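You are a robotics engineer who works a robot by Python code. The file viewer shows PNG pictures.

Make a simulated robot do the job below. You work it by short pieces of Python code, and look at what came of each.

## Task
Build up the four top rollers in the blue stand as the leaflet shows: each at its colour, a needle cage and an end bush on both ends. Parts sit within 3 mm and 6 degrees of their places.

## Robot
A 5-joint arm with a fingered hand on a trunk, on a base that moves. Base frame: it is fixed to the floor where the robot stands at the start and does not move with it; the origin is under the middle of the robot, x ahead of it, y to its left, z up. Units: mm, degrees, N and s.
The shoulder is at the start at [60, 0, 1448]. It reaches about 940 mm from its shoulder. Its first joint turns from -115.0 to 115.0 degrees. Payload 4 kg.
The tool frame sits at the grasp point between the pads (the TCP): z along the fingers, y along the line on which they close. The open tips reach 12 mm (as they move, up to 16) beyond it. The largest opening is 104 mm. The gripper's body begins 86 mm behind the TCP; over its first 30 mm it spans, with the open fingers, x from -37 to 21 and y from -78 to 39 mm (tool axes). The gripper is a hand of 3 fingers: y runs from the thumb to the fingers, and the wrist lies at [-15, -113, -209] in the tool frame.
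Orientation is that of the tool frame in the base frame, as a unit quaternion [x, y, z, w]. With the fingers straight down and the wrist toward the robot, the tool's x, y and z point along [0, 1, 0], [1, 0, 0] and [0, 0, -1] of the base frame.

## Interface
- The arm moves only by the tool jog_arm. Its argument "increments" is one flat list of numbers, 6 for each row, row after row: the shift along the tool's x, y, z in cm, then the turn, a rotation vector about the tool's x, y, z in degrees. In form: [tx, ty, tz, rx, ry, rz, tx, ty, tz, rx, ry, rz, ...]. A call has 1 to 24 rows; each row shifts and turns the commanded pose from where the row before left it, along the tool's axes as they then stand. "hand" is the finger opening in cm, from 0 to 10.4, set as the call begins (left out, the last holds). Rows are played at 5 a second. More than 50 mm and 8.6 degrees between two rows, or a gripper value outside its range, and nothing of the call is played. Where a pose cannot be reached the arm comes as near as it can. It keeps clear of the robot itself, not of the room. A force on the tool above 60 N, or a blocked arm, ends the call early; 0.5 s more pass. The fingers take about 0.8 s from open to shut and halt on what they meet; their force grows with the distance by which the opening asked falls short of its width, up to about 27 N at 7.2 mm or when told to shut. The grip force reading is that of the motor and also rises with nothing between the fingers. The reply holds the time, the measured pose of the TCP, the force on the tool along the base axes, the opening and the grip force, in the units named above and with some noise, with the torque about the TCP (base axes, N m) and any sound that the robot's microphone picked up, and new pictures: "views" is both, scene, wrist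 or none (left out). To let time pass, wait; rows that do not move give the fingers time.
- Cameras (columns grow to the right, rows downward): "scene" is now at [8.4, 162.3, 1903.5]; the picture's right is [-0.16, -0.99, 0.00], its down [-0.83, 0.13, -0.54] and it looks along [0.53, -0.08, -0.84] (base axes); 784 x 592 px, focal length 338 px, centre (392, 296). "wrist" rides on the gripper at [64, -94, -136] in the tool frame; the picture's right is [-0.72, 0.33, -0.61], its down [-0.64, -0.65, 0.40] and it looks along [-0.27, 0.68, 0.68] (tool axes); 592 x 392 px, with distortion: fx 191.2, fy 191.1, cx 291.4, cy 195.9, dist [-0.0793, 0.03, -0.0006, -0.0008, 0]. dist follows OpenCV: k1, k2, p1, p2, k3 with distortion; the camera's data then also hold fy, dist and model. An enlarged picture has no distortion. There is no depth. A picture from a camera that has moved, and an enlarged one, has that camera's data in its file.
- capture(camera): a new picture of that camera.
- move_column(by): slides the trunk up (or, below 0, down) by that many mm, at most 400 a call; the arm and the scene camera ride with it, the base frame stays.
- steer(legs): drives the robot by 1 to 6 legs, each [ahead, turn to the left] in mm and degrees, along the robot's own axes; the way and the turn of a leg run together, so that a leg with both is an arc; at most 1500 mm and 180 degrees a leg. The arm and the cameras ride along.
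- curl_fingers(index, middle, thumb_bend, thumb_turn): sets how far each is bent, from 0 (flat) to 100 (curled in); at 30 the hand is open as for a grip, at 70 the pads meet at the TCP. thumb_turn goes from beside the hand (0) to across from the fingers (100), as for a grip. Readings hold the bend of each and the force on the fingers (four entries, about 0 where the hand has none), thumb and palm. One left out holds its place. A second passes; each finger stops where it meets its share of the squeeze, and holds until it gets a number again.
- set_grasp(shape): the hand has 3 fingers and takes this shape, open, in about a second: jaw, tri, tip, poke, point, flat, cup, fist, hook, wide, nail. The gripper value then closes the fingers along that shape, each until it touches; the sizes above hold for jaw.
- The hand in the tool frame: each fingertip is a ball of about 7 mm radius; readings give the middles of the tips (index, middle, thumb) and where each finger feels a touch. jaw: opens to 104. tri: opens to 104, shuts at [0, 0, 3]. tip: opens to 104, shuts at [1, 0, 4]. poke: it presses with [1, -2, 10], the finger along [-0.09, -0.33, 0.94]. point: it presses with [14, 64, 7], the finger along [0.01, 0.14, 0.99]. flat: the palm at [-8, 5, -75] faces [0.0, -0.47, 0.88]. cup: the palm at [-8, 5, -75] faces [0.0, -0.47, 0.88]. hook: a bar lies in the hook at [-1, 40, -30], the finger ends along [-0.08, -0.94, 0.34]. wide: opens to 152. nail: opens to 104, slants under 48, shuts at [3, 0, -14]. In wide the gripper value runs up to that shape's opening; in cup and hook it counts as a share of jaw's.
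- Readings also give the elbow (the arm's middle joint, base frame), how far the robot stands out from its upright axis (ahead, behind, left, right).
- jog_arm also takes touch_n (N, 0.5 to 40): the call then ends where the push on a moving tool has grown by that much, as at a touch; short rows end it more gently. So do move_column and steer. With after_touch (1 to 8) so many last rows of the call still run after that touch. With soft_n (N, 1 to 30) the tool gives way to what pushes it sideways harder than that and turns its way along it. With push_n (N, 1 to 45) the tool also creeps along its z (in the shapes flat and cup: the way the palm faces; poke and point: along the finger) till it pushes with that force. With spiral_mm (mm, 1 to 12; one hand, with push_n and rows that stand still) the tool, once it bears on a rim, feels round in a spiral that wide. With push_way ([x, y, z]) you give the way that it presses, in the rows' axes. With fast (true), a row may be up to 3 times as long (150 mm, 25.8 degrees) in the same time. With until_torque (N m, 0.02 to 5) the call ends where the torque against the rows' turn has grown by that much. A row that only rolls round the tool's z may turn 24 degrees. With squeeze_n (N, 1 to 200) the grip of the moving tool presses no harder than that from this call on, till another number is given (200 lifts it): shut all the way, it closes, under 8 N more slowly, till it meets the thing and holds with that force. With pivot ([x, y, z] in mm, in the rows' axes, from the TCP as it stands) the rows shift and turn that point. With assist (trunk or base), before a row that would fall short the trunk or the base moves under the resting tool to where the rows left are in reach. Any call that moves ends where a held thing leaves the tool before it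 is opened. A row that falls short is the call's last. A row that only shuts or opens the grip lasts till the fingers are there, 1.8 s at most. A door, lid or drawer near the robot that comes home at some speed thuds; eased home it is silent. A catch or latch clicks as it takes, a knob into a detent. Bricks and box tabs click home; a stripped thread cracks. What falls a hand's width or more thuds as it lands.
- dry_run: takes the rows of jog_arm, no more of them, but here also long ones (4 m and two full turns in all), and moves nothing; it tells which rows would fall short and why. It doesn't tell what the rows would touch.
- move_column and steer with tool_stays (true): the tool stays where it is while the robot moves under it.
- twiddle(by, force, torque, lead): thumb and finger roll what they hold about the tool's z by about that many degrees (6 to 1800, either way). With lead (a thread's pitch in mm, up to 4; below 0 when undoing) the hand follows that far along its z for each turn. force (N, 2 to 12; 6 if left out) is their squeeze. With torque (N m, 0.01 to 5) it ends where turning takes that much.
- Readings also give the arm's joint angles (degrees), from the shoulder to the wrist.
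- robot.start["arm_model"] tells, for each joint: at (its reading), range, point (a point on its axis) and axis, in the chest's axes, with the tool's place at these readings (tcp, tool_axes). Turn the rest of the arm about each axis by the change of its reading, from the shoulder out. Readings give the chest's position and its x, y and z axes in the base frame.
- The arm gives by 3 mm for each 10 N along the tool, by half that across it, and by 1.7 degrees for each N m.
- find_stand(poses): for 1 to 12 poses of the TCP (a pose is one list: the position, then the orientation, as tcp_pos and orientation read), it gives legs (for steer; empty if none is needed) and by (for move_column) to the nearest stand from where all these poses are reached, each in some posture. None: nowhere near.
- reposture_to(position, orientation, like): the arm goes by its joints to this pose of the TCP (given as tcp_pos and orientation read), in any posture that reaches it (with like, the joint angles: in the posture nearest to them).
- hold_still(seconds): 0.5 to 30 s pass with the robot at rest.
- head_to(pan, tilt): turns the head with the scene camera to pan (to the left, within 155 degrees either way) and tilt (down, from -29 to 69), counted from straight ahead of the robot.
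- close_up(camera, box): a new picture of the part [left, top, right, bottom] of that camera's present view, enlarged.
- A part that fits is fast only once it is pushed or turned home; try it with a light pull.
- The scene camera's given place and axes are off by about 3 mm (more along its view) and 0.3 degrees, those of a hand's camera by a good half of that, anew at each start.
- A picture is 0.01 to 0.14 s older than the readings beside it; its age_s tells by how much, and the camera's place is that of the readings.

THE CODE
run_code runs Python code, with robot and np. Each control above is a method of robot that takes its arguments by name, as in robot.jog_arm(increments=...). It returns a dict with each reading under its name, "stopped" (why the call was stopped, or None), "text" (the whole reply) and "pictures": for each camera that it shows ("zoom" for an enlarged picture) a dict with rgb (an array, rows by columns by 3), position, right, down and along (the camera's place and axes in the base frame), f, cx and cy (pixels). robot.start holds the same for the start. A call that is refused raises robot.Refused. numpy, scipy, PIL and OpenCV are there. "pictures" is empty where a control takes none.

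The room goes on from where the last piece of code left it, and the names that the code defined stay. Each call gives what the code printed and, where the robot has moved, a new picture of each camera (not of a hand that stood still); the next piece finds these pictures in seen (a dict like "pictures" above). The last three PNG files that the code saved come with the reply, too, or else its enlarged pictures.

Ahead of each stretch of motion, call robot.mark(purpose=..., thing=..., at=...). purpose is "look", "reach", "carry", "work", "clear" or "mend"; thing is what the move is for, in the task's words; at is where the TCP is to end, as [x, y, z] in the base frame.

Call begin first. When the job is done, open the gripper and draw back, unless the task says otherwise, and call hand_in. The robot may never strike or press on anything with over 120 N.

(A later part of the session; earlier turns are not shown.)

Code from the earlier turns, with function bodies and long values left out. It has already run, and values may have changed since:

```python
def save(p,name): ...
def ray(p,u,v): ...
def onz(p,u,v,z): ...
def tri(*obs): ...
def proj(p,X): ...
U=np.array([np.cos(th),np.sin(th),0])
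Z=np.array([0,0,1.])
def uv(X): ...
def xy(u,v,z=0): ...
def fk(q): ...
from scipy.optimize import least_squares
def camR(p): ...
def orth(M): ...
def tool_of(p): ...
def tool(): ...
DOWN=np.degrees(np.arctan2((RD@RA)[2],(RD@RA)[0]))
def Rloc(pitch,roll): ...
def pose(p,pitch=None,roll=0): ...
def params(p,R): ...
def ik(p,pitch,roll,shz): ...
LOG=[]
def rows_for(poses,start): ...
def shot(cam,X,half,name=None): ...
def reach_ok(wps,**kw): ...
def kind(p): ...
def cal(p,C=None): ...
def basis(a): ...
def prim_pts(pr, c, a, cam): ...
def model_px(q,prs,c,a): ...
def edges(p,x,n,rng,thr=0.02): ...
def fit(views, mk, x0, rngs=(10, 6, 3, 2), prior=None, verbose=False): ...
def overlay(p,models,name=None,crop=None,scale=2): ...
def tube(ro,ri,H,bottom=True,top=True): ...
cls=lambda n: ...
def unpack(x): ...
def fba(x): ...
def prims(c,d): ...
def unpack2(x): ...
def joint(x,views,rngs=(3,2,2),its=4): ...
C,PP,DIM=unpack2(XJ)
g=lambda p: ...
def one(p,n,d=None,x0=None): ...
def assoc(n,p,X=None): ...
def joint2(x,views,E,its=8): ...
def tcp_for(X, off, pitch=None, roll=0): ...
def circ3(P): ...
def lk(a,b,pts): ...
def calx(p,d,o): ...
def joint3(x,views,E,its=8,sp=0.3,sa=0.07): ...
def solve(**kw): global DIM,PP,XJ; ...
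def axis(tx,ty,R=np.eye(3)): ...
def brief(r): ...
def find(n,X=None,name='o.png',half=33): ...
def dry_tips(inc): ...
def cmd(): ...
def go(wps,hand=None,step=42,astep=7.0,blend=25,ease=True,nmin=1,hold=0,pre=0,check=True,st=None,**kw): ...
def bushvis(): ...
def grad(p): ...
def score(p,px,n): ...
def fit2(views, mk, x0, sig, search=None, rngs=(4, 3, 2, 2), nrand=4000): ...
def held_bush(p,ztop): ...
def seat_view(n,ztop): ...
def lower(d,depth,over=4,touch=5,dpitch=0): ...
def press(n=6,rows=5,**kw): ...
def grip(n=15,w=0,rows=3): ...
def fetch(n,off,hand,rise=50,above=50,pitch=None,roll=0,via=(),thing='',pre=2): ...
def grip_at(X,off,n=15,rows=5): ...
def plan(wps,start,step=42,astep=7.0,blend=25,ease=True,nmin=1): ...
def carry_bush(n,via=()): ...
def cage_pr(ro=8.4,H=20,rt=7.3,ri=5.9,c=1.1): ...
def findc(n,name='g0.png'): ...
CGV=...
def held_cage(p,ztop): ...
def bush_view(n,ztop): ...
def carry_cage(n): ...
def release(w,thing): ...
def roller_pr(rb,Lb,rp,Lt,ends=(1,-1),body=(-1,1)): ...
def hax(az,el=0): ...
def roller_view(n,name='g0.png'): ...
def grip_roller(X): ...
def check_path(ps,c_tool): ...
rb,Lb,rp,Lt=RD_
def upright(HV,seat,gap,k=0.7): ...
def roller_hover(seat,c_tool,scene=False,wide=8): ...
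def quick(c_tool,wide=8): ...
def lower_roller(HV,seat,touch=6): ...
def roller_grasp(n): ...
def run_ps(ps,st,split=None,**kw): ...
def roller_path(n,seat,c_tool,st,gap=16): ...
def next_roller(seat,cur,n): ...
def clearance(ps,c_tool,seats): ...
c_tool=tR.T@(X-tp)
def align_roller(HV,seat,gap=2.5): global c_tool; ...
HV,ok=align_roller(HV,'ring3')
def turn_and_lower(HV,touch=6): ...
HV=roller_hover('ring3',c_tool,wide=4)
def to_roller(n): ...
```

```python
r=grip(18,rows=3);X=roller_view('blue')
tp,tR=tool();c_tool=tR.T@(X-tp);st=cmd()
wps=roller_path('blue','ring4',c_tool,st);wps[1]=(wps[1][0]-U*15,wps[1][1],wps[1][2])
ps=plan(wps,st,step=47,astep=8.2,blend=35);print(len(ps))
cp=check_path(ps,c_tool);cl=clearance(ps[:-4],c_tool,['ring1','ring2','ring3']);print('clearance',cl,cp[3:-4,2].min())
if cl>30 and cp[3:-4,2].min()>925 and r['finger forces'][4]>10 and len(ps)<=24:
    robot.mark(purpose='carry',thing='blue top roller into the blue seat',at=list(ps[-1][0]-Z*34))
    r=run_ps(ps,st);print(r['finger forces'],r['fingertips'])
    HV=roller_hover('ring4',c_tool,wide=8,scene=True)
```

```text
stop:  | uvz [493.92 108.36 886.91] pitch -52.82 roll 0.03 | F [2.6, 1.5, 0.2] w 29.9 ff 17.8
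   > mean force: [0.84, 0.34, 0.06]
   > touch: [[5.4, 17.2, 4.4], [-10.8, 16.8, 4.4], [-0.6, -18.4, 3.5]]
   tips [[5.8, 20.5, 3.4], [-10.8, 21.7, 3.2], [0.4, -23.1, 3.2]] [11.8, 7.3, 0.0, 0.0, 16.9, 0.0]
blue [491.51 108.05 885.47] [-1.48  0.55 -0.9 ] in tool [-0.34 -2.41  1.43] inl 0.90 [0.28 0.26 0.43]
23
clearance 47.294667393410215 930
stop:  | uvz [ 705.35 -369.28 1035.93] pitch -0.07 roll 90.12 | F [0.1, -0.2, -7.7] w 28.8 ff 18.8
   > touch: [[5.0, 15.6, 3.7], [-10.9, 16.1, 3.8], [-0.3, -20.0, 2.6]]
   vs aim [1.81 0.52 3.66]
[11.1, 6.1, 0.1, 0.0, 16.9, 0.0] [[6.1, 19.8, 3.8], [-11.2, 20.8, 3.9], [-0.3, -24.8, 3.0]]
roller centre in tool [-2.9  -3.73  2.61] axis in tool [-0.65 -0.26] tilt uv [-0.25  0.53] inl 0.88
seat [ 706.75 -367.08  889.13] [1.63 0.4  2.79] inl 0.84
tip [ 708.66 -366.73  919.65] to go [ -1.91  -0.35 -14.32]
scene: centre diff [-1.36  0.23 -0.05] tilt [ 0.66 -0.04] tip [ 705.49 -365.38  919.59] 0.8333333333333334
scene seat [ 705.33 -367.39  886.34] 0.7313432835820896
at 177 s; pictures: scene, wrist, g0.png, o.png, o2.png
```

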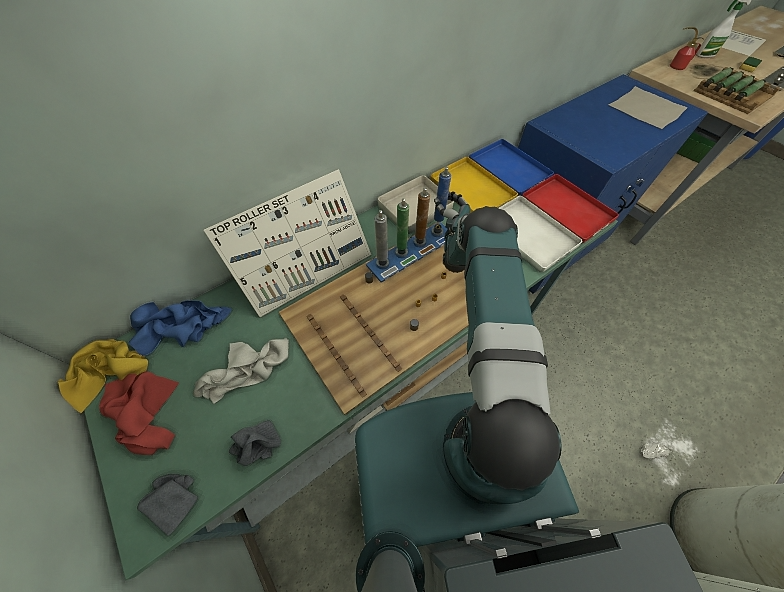

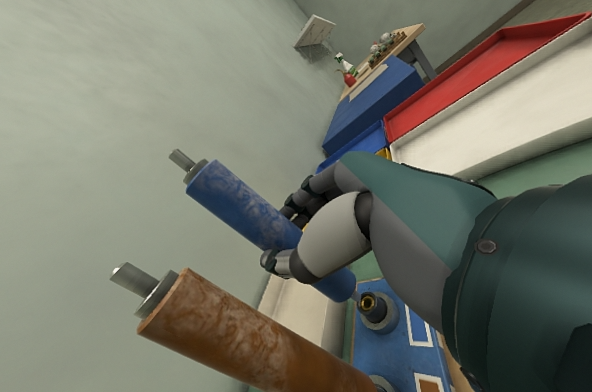

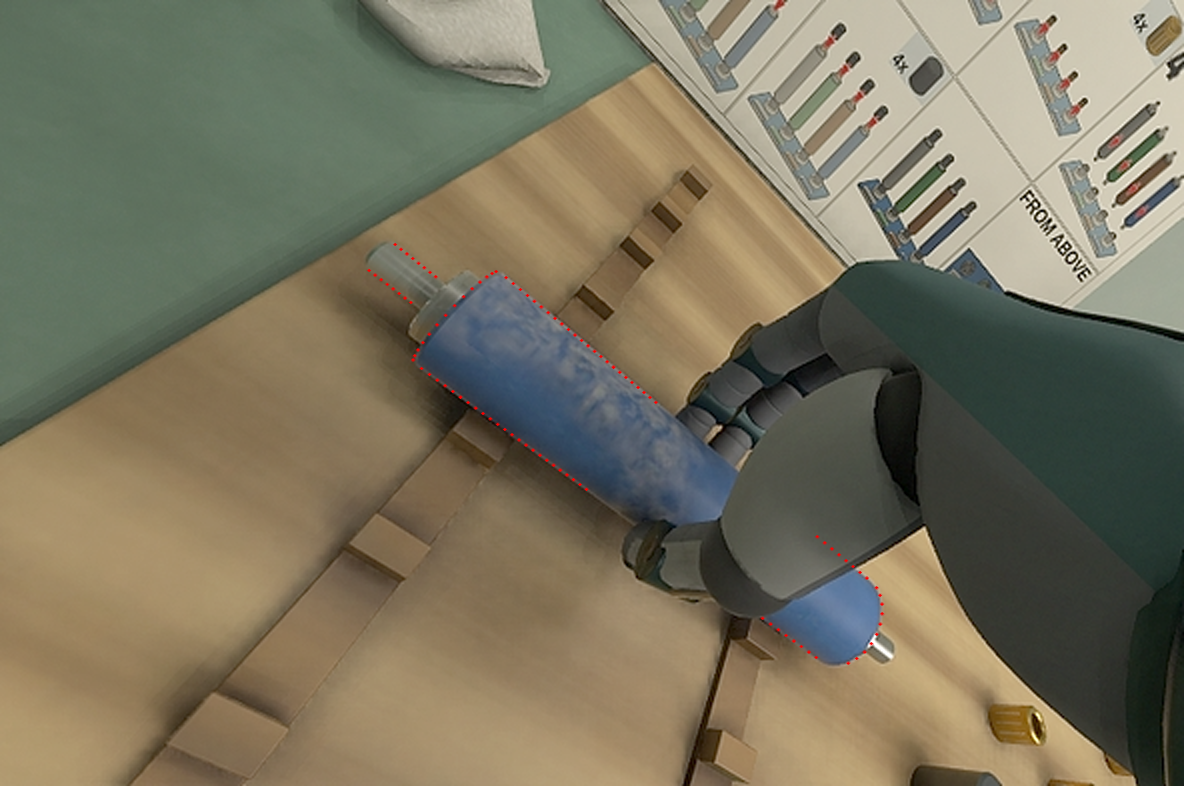

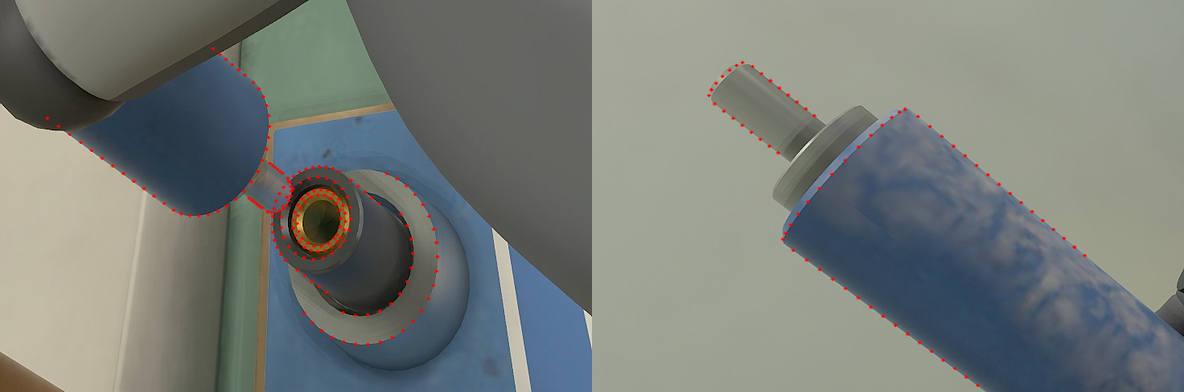

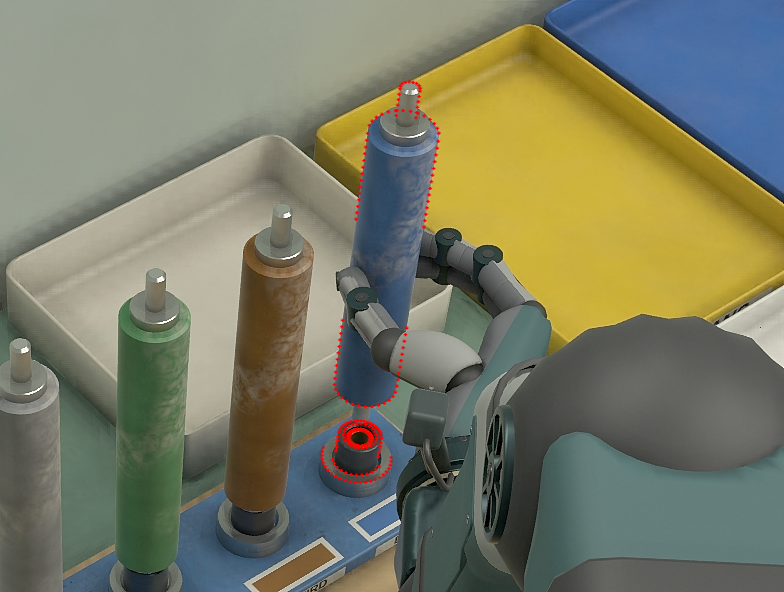

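```python
HV,ok=align_roller(HV,'ring4',gap=3.5)
tp,tR,c,a,xs=HV;d=xs+Z*16.2-(c-a*Lt)
if np.hypot(*d[:2])<5 and d[2]<-1.7:
    sunk=lower_roller(HV,'ring4') if ok else turn_and_lower(HV)
    HV=roller_hover('ring4',c_tool,wide=4)
```

```text
stop:  | uvz [ 703.76 -368.78 1022.93] pitch -0.71 roll 90.44 | F [1.1, 1.6, -8.7] w 28.8 ff 17.9
   > touch: [[6.0, 16.2, 4.4], [-11.4, 16.3, 4.1], [-0.4, -20.4, 2.5]]
   vs aim [0.36 1.5  0.62]
[11.1, 6.0, 0.1, 0.0, 16.8, 0.1] [[6.1, 19.8, 3.8], [-11.2, 20.8, 3.9], [-0.3, -24.8, 3.0]]
roller centre in tool [-2.87 -3.66  2.67] axis in tool [-0.48 -0.13] tilt uv [ 0.15 -0.3 ] inl 0.82
seat [ 706.25 -366.14  887.83] [1.14 1.34 1.49] inl 0.73
tip [ 706.32 -364.64  906.7 ] to go [-0.07 -1.5  -2.67]
stop:  | uvz [ 702.98 -370.36 1001.39] pitch -0.44 roll 90.39 | F [-0.3, -0.4, -2.9] w 28.8 ff 17.6
   > touch: [[5.8, 15.7, 4.0], [-10.9, 16.3, 4.6], [-0.5, -19.9, 2.9]]
   vs aim [-0.5   1.15  3.96]
pin sunk 18.9 [11.2, 6.0, 0.0, 0.0, 17.0, 0.0] [-0.08, 0.0, 0.04]
roller centre in tool [-2.19 -3.88  2.36] axis in tool [-0.34 -0.24] tilt uv [-0.14 -0.23] inl 0.63
seat [ 706.52 -366.46  887.02] [1.41 1.02 0.68] inl 0.36
tip [ 705.84 -366.16  885.83] to go [ 0.68 -0.3  17.39]
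at 180 s; pictures: scene, wrist, o.png
```

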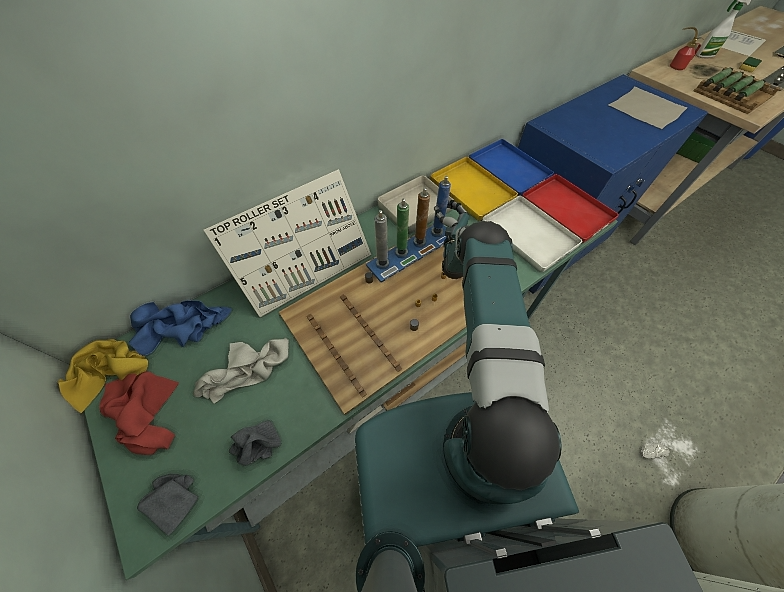

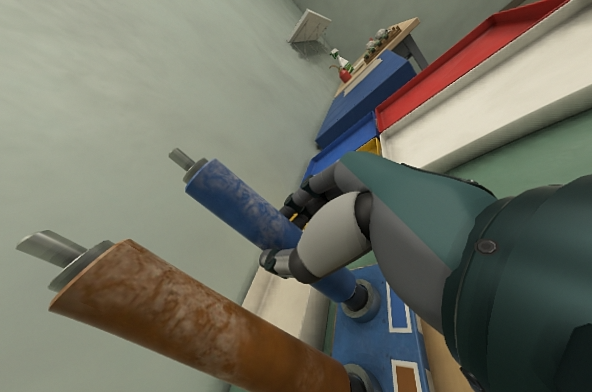

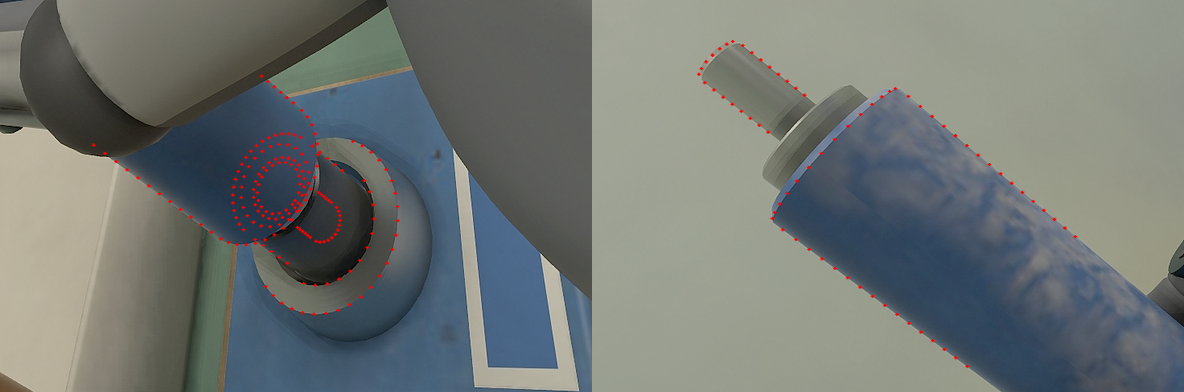

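```python
r=release(56,'blue top roller')
HV=roller_hover('ring4',c_tool,wide=4);tp,tR,c,a,xs=HV
pt=shot('wrist',c+a*100,33)
def end_pr(x): return [('l',70,Lb-3,17.55,s_,8) for s_ in (1,-1)]+[('l',x[0]+2,x[2]-2,x[3],s_,8) for s_ in (1,-1)]+[('l',Lb+1,x[0]-1.2,x[1],s_,4) for s_ in (1,-1)]+[('c',x[0]-0.7,x[1],-70,70,14),('c',x[2],x[3]-1.0,-60,60,8),('c',Lb-1.2,17.55,-70,70,14)]
x,e,sd=fit2([pt],lambda x:(end_pr(x),c+x[4:7],a),[93.5,12.3,113.4,4.85,0,0,0],[2,1,2,.3,1,1,1],search=[1.5,1,1,0,.5,.5,.5]);print('collar face, collar r, tip, pin r',x,e)
overlay(pt,[(end_pr(x),c+x[4:7],a)],'o2.png',scale=2)
print('top tip z',(c+a*x[2]+x[4:7])[2]-(xs[2]-PP['ring4'][2]))
if np.degrees(np.arccos(a[2]))<2.5:
    st=cmd();p,R=st;pi0,ro0,_=params(p,R);G=tcp_for(PP['k8'],[-2.2,0,-2.0]);b=p-R[:,2]*95+Z*8
    wps=[(b,pi0,ro0),(xy(505,-385,985),DOWN*0.55,40),(G+Z*58,DOWN,0),(G,DOWN,0)]
    ps=plan(wps,st,step=47,astep=8.2,blend=25);print(len(ps),'clear',clearance(ps[3:],[0,0,0],['ring1','ring2','ring3','ring4']))
    print(np.round([np.r_[uv(p),params(p,R)[:2]] for p,R in ps[::2]]).astype(int))
```

```text
stop:  | uvz [ 704.64 -371.66 1001.03] pitch -0.54 roll 90.57 | F [0.2, -0.3, 0.3] w 55.1 ff 0.0
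   > mean force: [-0.24, -0.03, -0.76]
roller centre in tool [-1.36 -5.31  0.48] axis in tool [-1.18 -0.81] tilt uv [-0.71  0.44] inl 0.66
seat [ 707.44 -367.29  887.49] [2.33 0.19 1.15] inl 0.32
tip [ 706.83 -367.25  886.36] to go [ 0.61 -0.04 17.33]
collar face, collar r, tip, pin r [ 93.16  12.12 112.62   4.84   0.05   0.02   0.41] 0.8421052631578947
top tip z 1111.6176390321948
19 clear 59.548968771545184
[[ 690 -371  999   -1   90]
 [ 614 -366 1005   -1   90]
 [ 578 -371 1000   -9   76]
 [ 549 -377  994  -17   61]
 [ 519 -382  988  -25   47]
 [ 488 -389  976  -34   32]
 [ 456 -396  959  -43   18]
 [ 424 -403  941  -51    3]
 [ 418 -404  894  -53    0]
 [ 418 -404  881  -53    0]]
at 182 s; pictures: scene, wrist, o.png, o2.png
```

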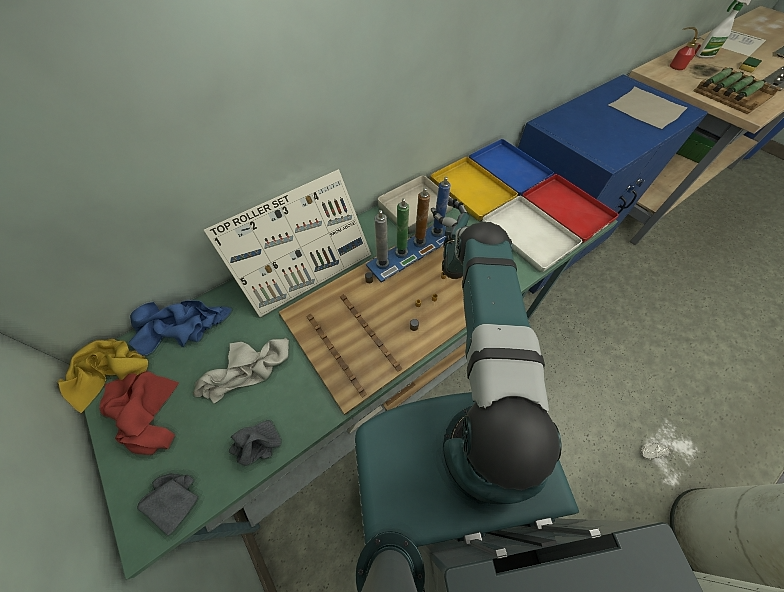

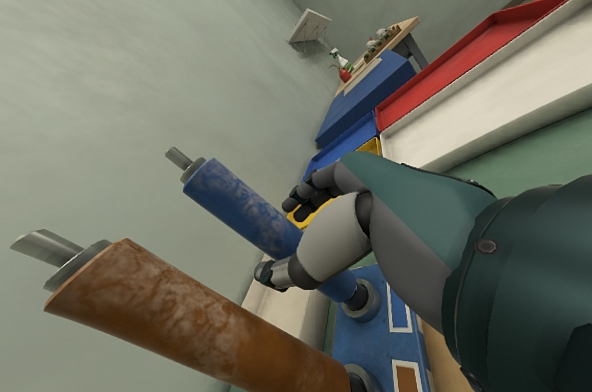

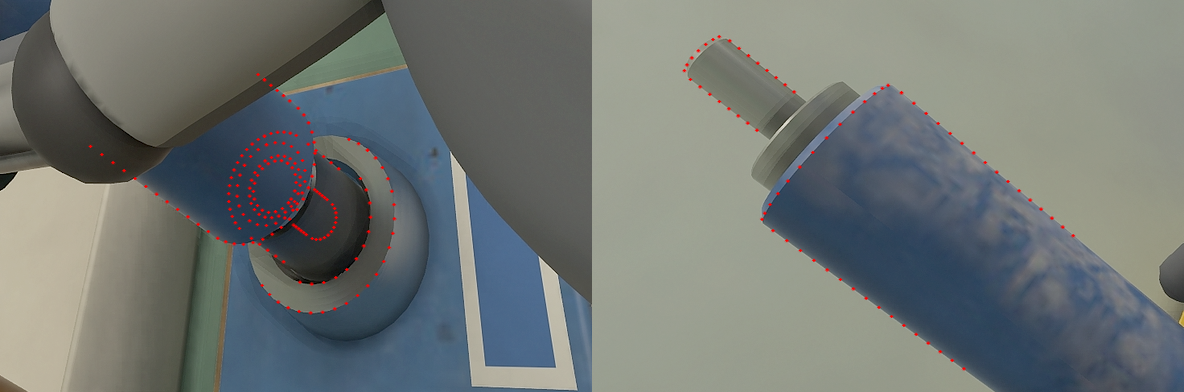

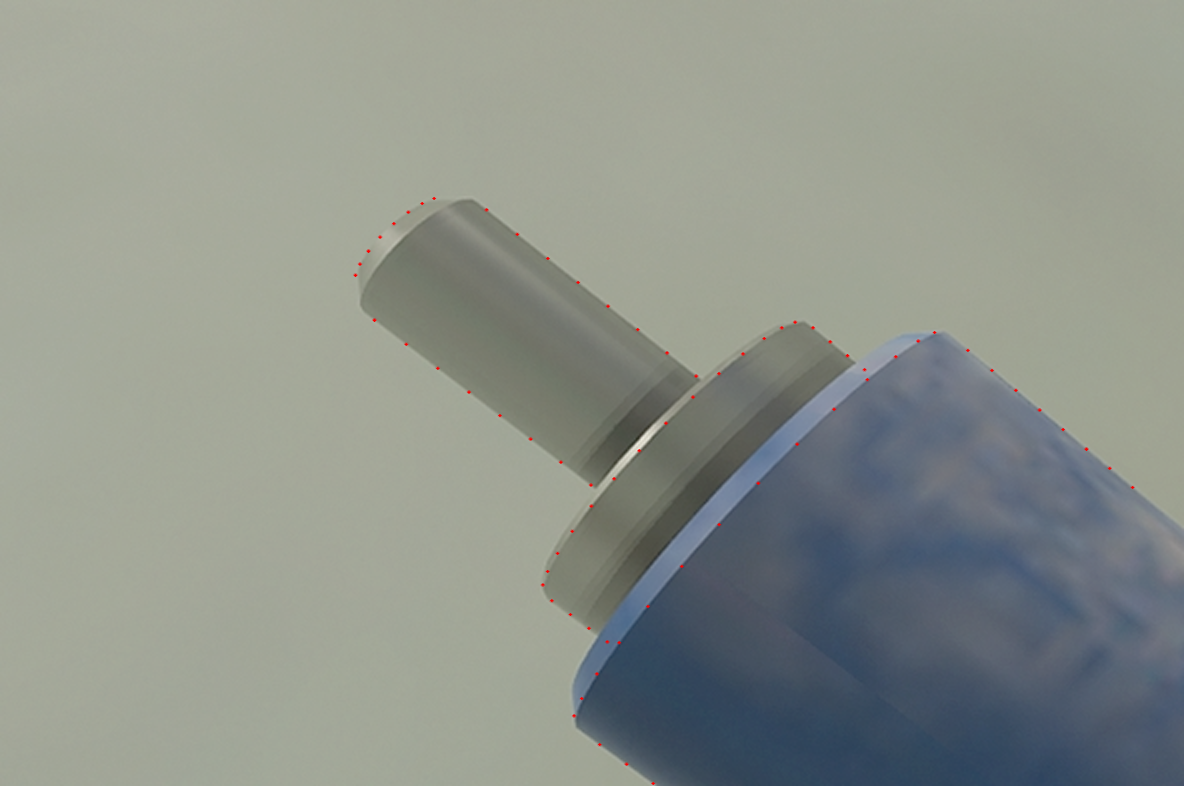

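```python
robot.mark(purpose='reach',thing='needle cage for the blue roller top',at=list(G))
r=run_ps(ps,st)
X,G0=findc('k8')
TS=shot('scene',xy(705,-247,1010),62,'ts.png')
```

```text
stop:  | uvz [ 416.17 -404.36  883.  ] pitch -52.87 roll -0.19 | F [-0.6, 0.3, 0.1] w 55.1 ff 0.0
   vs aim [-1.64 -0.55  1.8 ]
k8 [ 414.73 -404.95  883.38] diff [-1.19 -0.01  0.18] inl 0.88 in tool [-1.54 -0.23 -0.38]
at 187 s; pictures: scene, wrist, g0.png, ts.png
```

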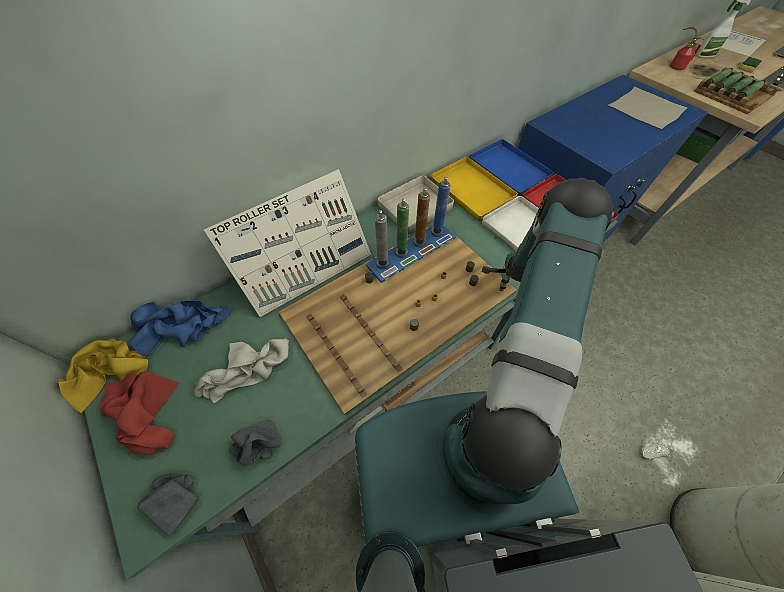

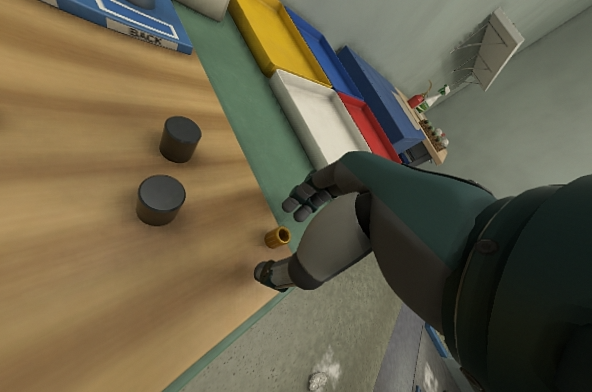

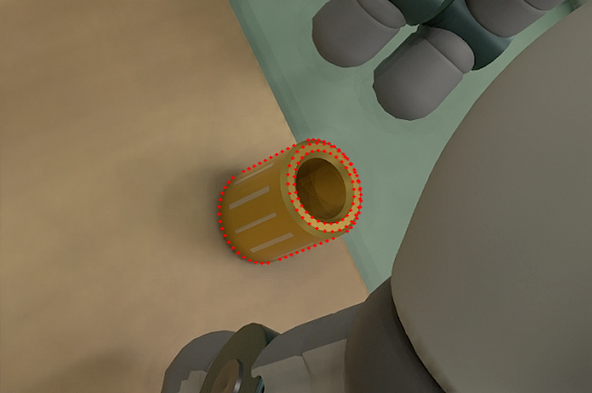

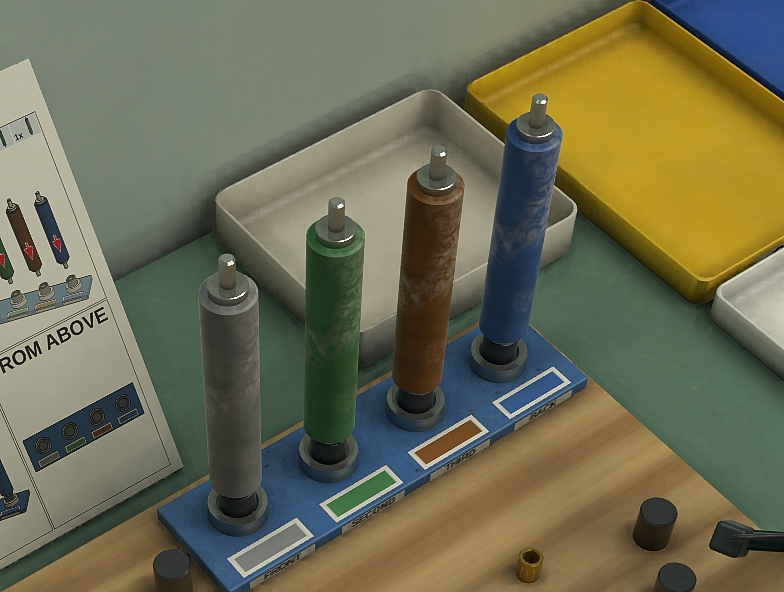

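```python
ZP=1111.6
def over_path(n,off,gap,st,extra=()):
    p,R=st;pi0,ro0,_=params(p,R);Hh=tcp_for(np.r_[PP[n][:2],ZP+gap],off);h=uv(Hh);q=uv(p)
    um=min(q[0]+0.55*(h[0]-q[0]),600);f=(um-q[0])/(h[0]-q[0])
    back=(p-Hh)*[1,1,0];back/=np.linalg.norm(back)
    return [(p+Z*70,pi0,ro0),(xy(um,q[1]+f*(h[1]-q[1]),h[2]+5),DOWN,0),(Hh+Z*8+back*22,DOWN,0),(Hh,DOWN,0)]
r=grip(8,rows=4);zt=tool()[0][2]-X[2]
if min(r['finger forces'][0]+r['finger forces'][1],r['finger forces'][4])>2.5:
    st=cmd();wps=over_path('ring4',[-2.7,0,21+zt],28,st)
    robot.mark(purpose='carry',thing='needle cage onto the blue roller top pin',at=list(wps[-1][0]-Z*47))
    r=go(wps,st=st,step=46,blend=55)
    E0=shot('wrist',np.r_[PP['ring4'][:2],ZP+10],36,'e0.png')
```

```text
stop:  | uvz [ 416.19 -404.37  882.91] pitch -52.86 roll -0.18 | F [0.2, -0.3, 0.1] w 8.6 ff 5.0
   > mean force: [0.12, -0.03, -0.05]
   > touch: [[4.9, 5.9, 3.6], [-7.8, 3.7, 4.4], [-0.6, -9.0, 3.3]]
   tips [[5.9, 10.2, 4.1], [-12.4, 6.7, 3.4], [0.5, -15.5, 2.0]] [3.6, 1.7, 0.0, 0.0, 5.0, 0.0]
stop:  | uvz [ 707.22 -365.7  1158.76] pitch -53.01 roll -0.06 | F [-0.1, -0.3, -0.4] w 8.7 ff 5.0
   > touch: [[4.3, 6.3, 4.8], [-6.3, 3.8, 4.1], [0.0, -10.4, 3.0]]
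   vs aim [ 0.43 -0.34 -1.37]
at 192 s; pictures: scene, wrist, e0.png
```

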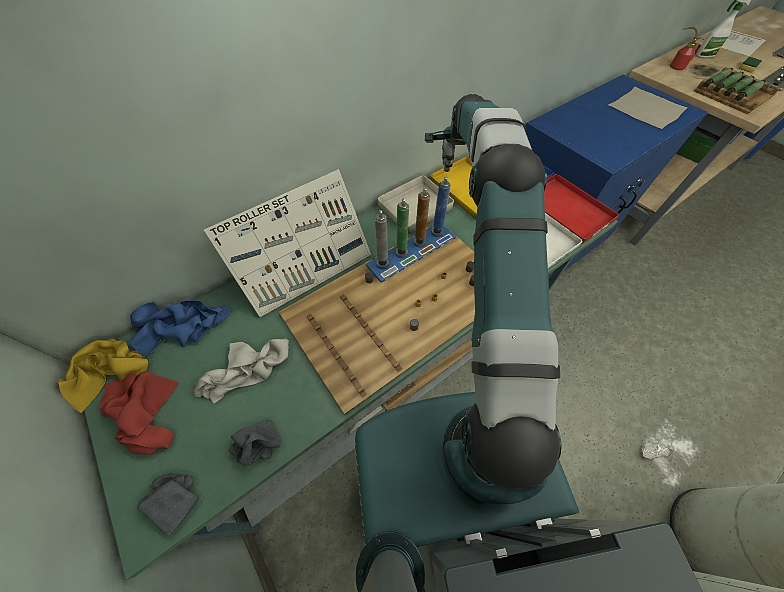

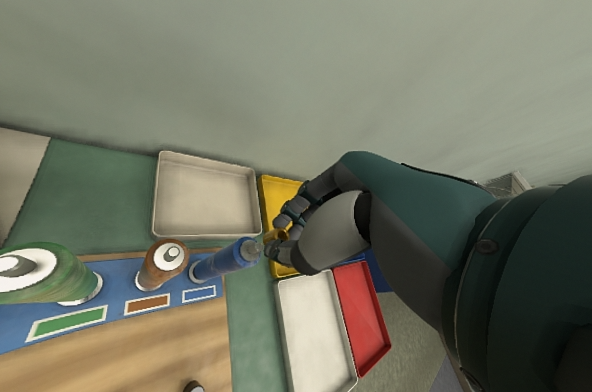

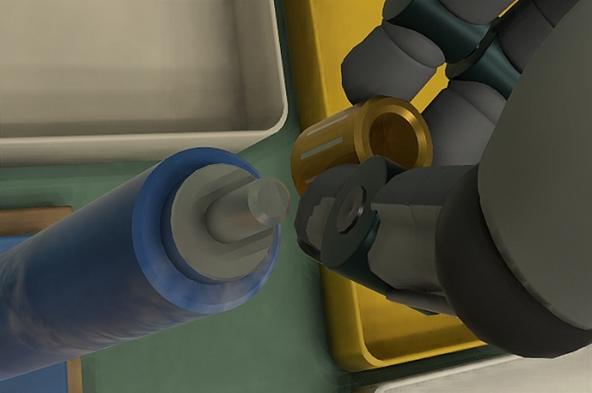

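```python
PINV=[('c',-1.2,4.84,95,265,14),('c',0,3.7,0,345,16),('l',-2.5,-18,4.84,1,8),('l',-2.5,-18,4.84,-1,8),('c',-19.5,11.5,-130,130,30),('c',-25.6,12.12,-80,80,14),('c',-26.9,17.55,95,150,6),('c',-26.9,17.55,210,265,6),('c',-25.7,16.3,-120,120,24),('l',-30,-90,17.55,1,10),('l',-30,-90,17.55,-1,10)]
def pin_view(n,ztop):
    X=np.r_[PP[n][:2],ZP];E0=shot('wrist',X+Z*8,36)
    x,e,sd=fit2([E0],lambda x:(PINV,x,Z),X,[4,4,1.0],search=[5,5,0],nrand=8000);print(n,'pin',uv(x),'inl %.2f'%e,uv(x-X),sd)
    c,a=held_cage(E0,ztop);overlay(E0,[(PINV,x,Z),(CGV,c,a)],'o.png',scale=2)
    d=x-(c-21.3*a);print('to go',uv(d));return d,x-X
d,dx=pin_view('ring4',zt)
ps_=shot('scene',np.r_[PP['ring4'][:2],ZP],30,'ts.png')
y,e,sd=fit2([ps_],lambda x:(PINV,x,Z),np.r_[PP['ring4'][:2],ZP],[4,4,0.1],search=[4,4,0]);print('scene pin',uv(y),e)
```

```text
ring4 pin [ 705.42 -366.91 1114.19] inl 0.53 [0.31 0.57 2.59] [0.22 0.18 0.5 ]
cage top in tool [-0.76 -1.74 -0.56] tilt uv [-0.82 -1.81] inl 0.86 [0.38 0.25 0.53 0.31 0.63]
to go [ -0.27  -2.36 -23.84]
scene pin [ 705.59 -367.6  1111.61] 0.5273972602739726
at 192 s; pictures: o.png, ts.png
```

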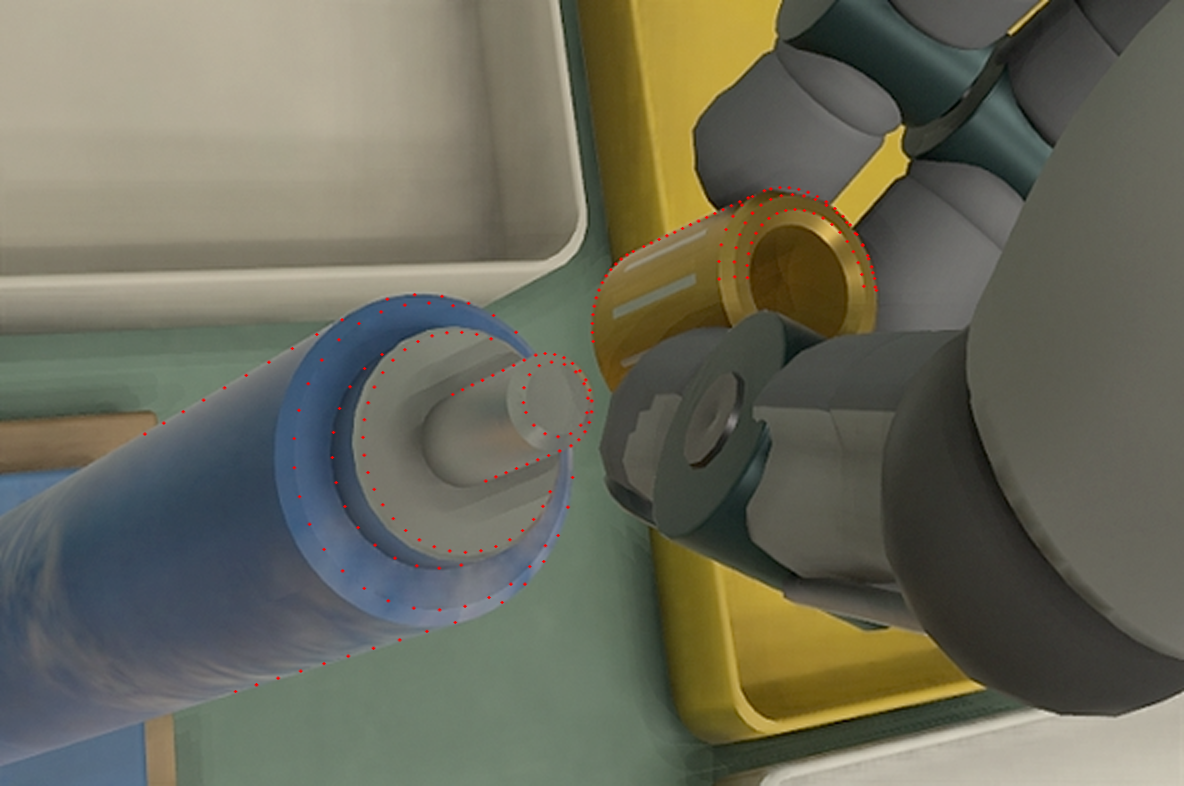

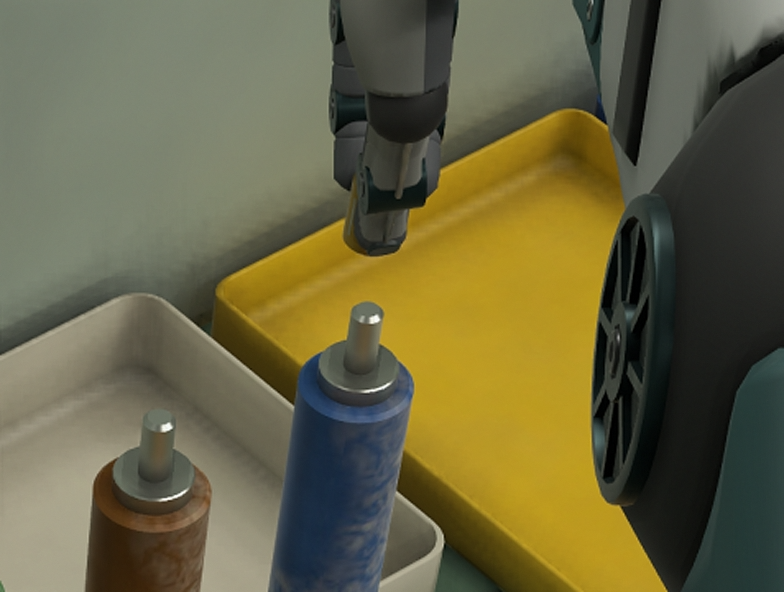

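```python
d=xy(-0.1,-2.9,-25.0)
sunk=lower(d,19.5,over=2.5,touch=4)
F0=shot('wrist',np.r_[PP['ring4'][:2],ZP-8],33,'f0.png')
ps_=shot('scene',np.r_[PP['ring4'][:2],ZP],30,'ts.png')
```

```text
stop:  | uvz [ 707.34 -368.62 1112.36] pitch -52.94 roll -0.12 | F [0.3, -0.6, 0.5] w 8.7 ff 5.5
   > touch: [[4.4, 6.7, 4.1], [-6.0, 3.9, 4.1], [0.5, -9.1, 2.8]]
   vs aim [ 0.22 -0.02  0.6 ]
sunk 21.4 of 19.5
at 195 s; pictures: scene, wrist, f0.png, ts.png
```

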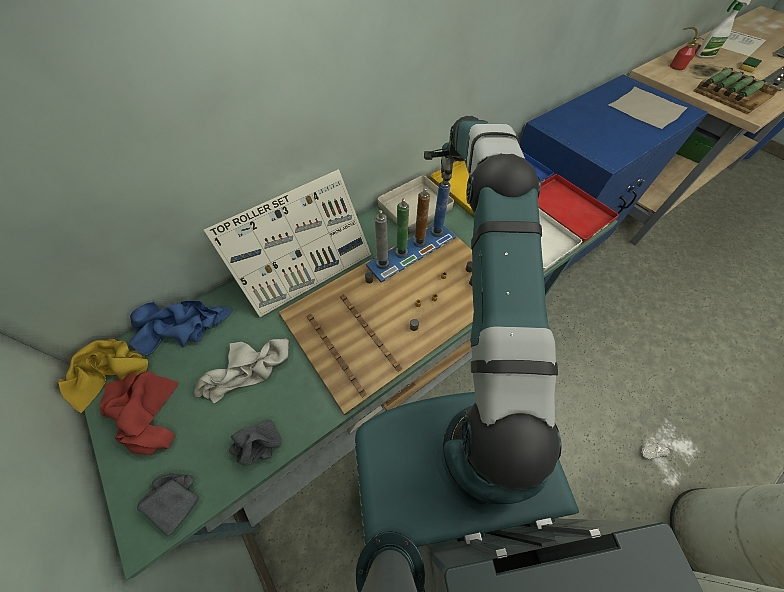

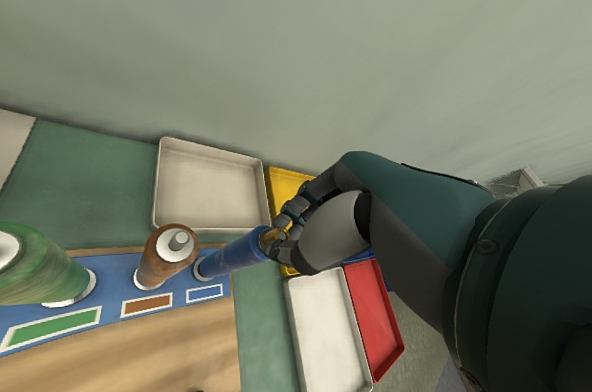

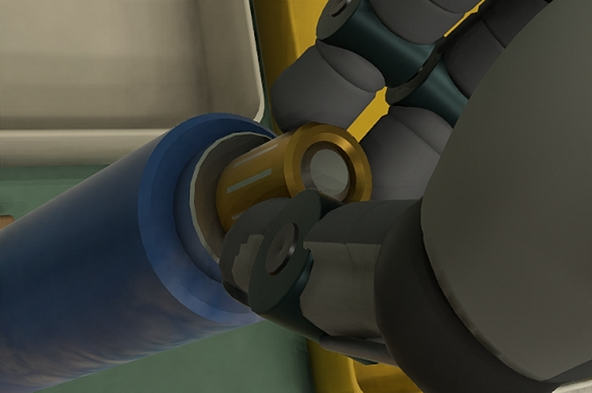

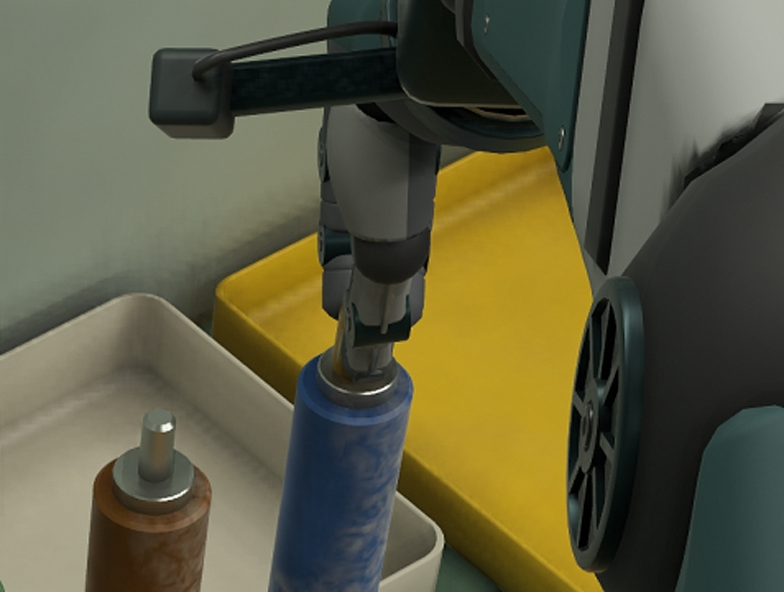

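```python
ZP=1111.3
def pin_view(n,ztop):
    X=np.r_[PP[n][:2],ZP];E0=shot('wrist',X+Z*8,36);zr_=(tool()[0]-cmd()[0])[2]*0.5
    x,e,sd=fit2([E0],lambda x:(PINV,x,Z),X+Z*zr_,[4,4,0.25],search=[5,5,0],nrand=8000);print(n,'pin',uv(x),'inl %.2f'%e,uv(x-X))
    c,a=held_cage(E0,ztop);overlay(E0,[(PINV,x,Z),(CGV,c,a)],'o.png',scale=2)
    d=x-(c-21.3*a);print('to go',uv(d));return d,x-X
def hand_clear(ps,top=1125):
    m=1e9
    for p,R in ps:
        pts=[([0,20,4],14),([-3,45,-10],16),([-3,58,-40],18),([-5,45,-80],25),([0,-22,3],12),([0,-45,-40],25),([-10,-25,-100],45),([64,-94,-136],25),([0,0,15],13)]
        for o,r_ in pts:
            X=p+R@np.array(o,float)
            for s in ('ring1','ring2','ring3','ring4'):
                dh=np.linalg.norm((X-PP[s])[:2])-17.6;dz=X[2]-top
                m=min(m,(np.hypot(max(dh,0),max(dz,0)) if max(dh,dz)>0 else max(dh,dz))-r_)
    return m
def down_to(n,off,thing,hand,pitch=None,roll=0,run=True):
    pitch=DOWN if pitch is None else pitch
    st=cmd();p,R=st;G=tcp_for(PP[n],off,pitch,roll);g=uv(G);h=uv(p)
    um=min(590,g[0]+0.35*(h[0]-g[0]));f=(um-g[0])/(h[0]-g[0])
    wps=[(p+Z*48,DOWN,0),(xy(um,g[1]+f*(h[1]-g[1]),h[2]+42),DOWN,0),(G+Z*70,pitch,roll),(G,pitch,roll)]
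    ps=plan(wps,st,step=46,blend=40);cl=hand_clear(ps[3:]);print(len(ps),'clear %.0f'%cl)
    if not run: return ps,st
    assert cl>8
    robot.mark(purpose='reach',thing=thing,at=list(G));return run_ps(ps,st,hand=hand/10)
r=release(32,'needle cage');F0=shot('wrist',np.r_[PP['ring4'][:2],ZP-8],33,'f1.png')
r=down_to('k6',[-2.2,0,-2.3],'needle cage for the brown roller top',32)
X,G0=findc('k6')
```

```text
stop:  | uvz [ 707.1  -368.43 1112.28] pitch -52.99 roll -0.12 | F [-0.4, 0.0, -0.9] w 30.8 ff 0.0
   > mean force: [0.18, -0.18, 0.26]
14 clear 33
stop:  | uvz [ 550.76 -259.18  881.62] pitch -53.20 roll 0.35 | F [0.5, 0.8, 0.7] w 31.1 ff 0.2
   vs aim [-0.04  1.17  0.72]
k6 [ 548.96 -263.28  883.1 ] diff [-0.43 -1.24 -0.1 ] inl 0.80 in tool [-4.29  1.26 -1.5 ]
at 199 s; pictures: scene, wrist, f1.png, g0.png
```

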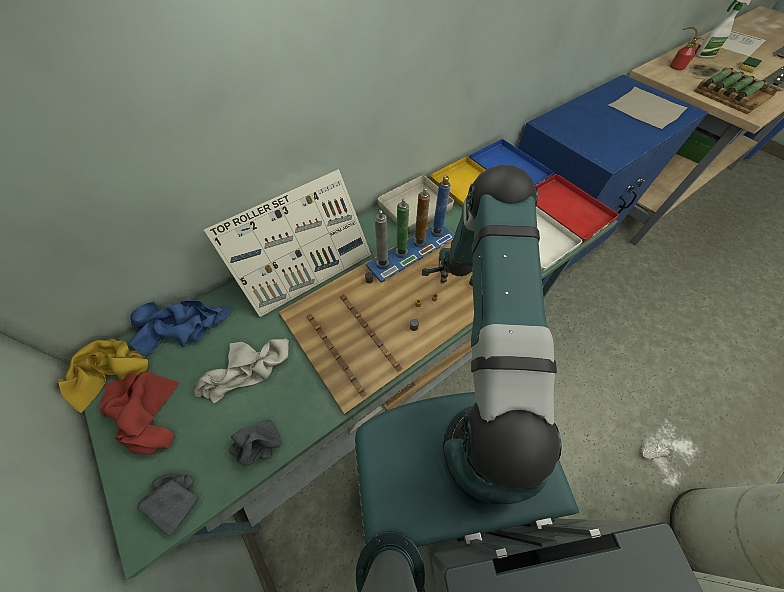

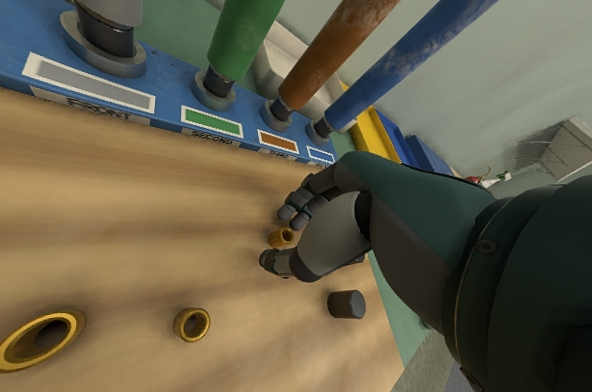

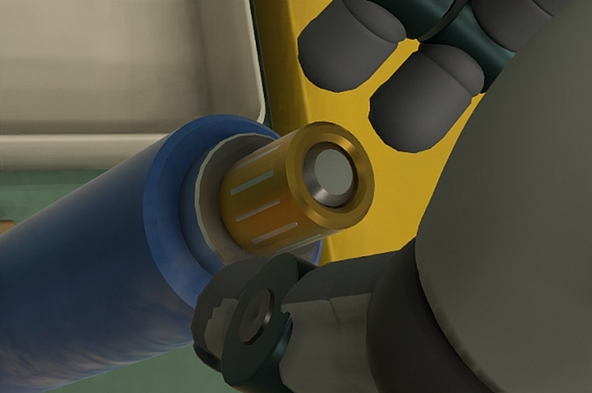

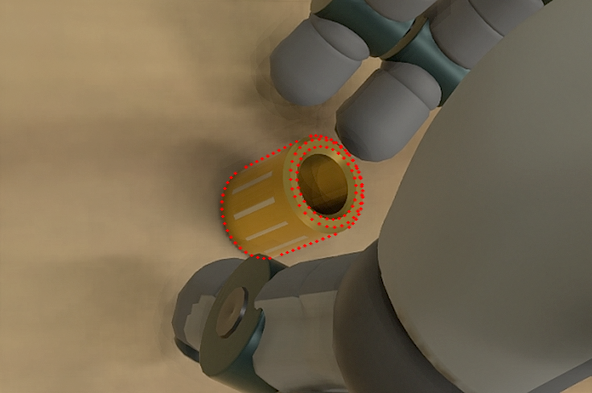

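```python
def grip_c(X,off,n,tol=1.2):
    tp,tR=tool();e=tR.T@(X-tp)-np.asarray(off)
    if np.hypot(e[0],e[1]*0.6)>tol or e[2]>1.5:
        st=cmd();pi0,ro0,_=params(*st);T=st[0]+tR@(e*[0.8,0.6,0.8 if e[2]>0 else 0])
        r=robot.jog_arm(increments=rows_for([(T,pose(T,pi0,ro0))],st)+[0.]*6*8,hand=0,squeeze_n=n);LOG.append(r);brief(r);print('   tips',r['fingertips'],r['finger forces']);return r
    return grip(n,rows=4)
def held_ok(r,th=2.0): return min(r['finger forces'][0]+r['finger forces'][1],r['finger forces'][4])>th
def cage_up(X,seat,name):
    global zt
    r=grip_c(X,[-2.2,0,-2.0],8);zt=tool()[0][2]-X[2]
    if held_ok(r):
        st=cmd();wps=over_path(seat,[-2.7,0,21+zt],27,st);ps=plan(wps,st,step=46,blend=50);cl=hand_clear(ps[:-3]);print(len(ps),'clear %.0f'%cl);assert cl>8
        robot.mark(purpose='carry',thing='needle cage onto the %s roller top pin'%name,at=list(wps[-1][0]-Z*47))
        r=run_ps(ps,st)
        return pin_view(seat,zt)
d,dx=cage_up(X,'ring3','brown')
```

```text
stop:  | uvz [ 550.97 -261.4   882.62] pitch -53.11 roll 0.21 | F [-0.3, -0.6, 0.6] w 9.0 ff 5.7
   > mean force: [0.07, 0.19, 0.14]
   > touch: [[1.7, 6.4, 4.4], [-7.0, 6.8, 4.1], [-0.2, -7.7, 3.2]]
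   tips [[6.0, 11.5, 4.1], [-10.5, 10.4, 4.0], [-0.2, -12.9, 2.7]] [2.9, 3.6, 0.0, 0.0, 5.5, 0.0]
13 clear 14
stop:  | uvz [ 706.72 -285.12 1159.45] pitch -52.93 roll 0.15 | F [0.3, -0.6, 0.1] w 10.2 ff 7.8
   > touch: [[3.0, 8.2, 3.4], [-7.2, 8.0, 4.0], [-1.2, -6.8, 2.6]]
   vs aim [0.07 0.14 0.63]
ring3 pin [ 705.95 -286.64 1111.72] inl 0.40 [0.79 0.87 0.42]
cage top in tool [-3.51  1.2  -1.15] tilt uv [ 0.95 -2.61] inl 0.79 [0.42 0.23 0.54 0.3  0.65]
to go [  0.53   1.1  -27.6 ]
at 204 s; pictures: scene, wrist, o.png
```

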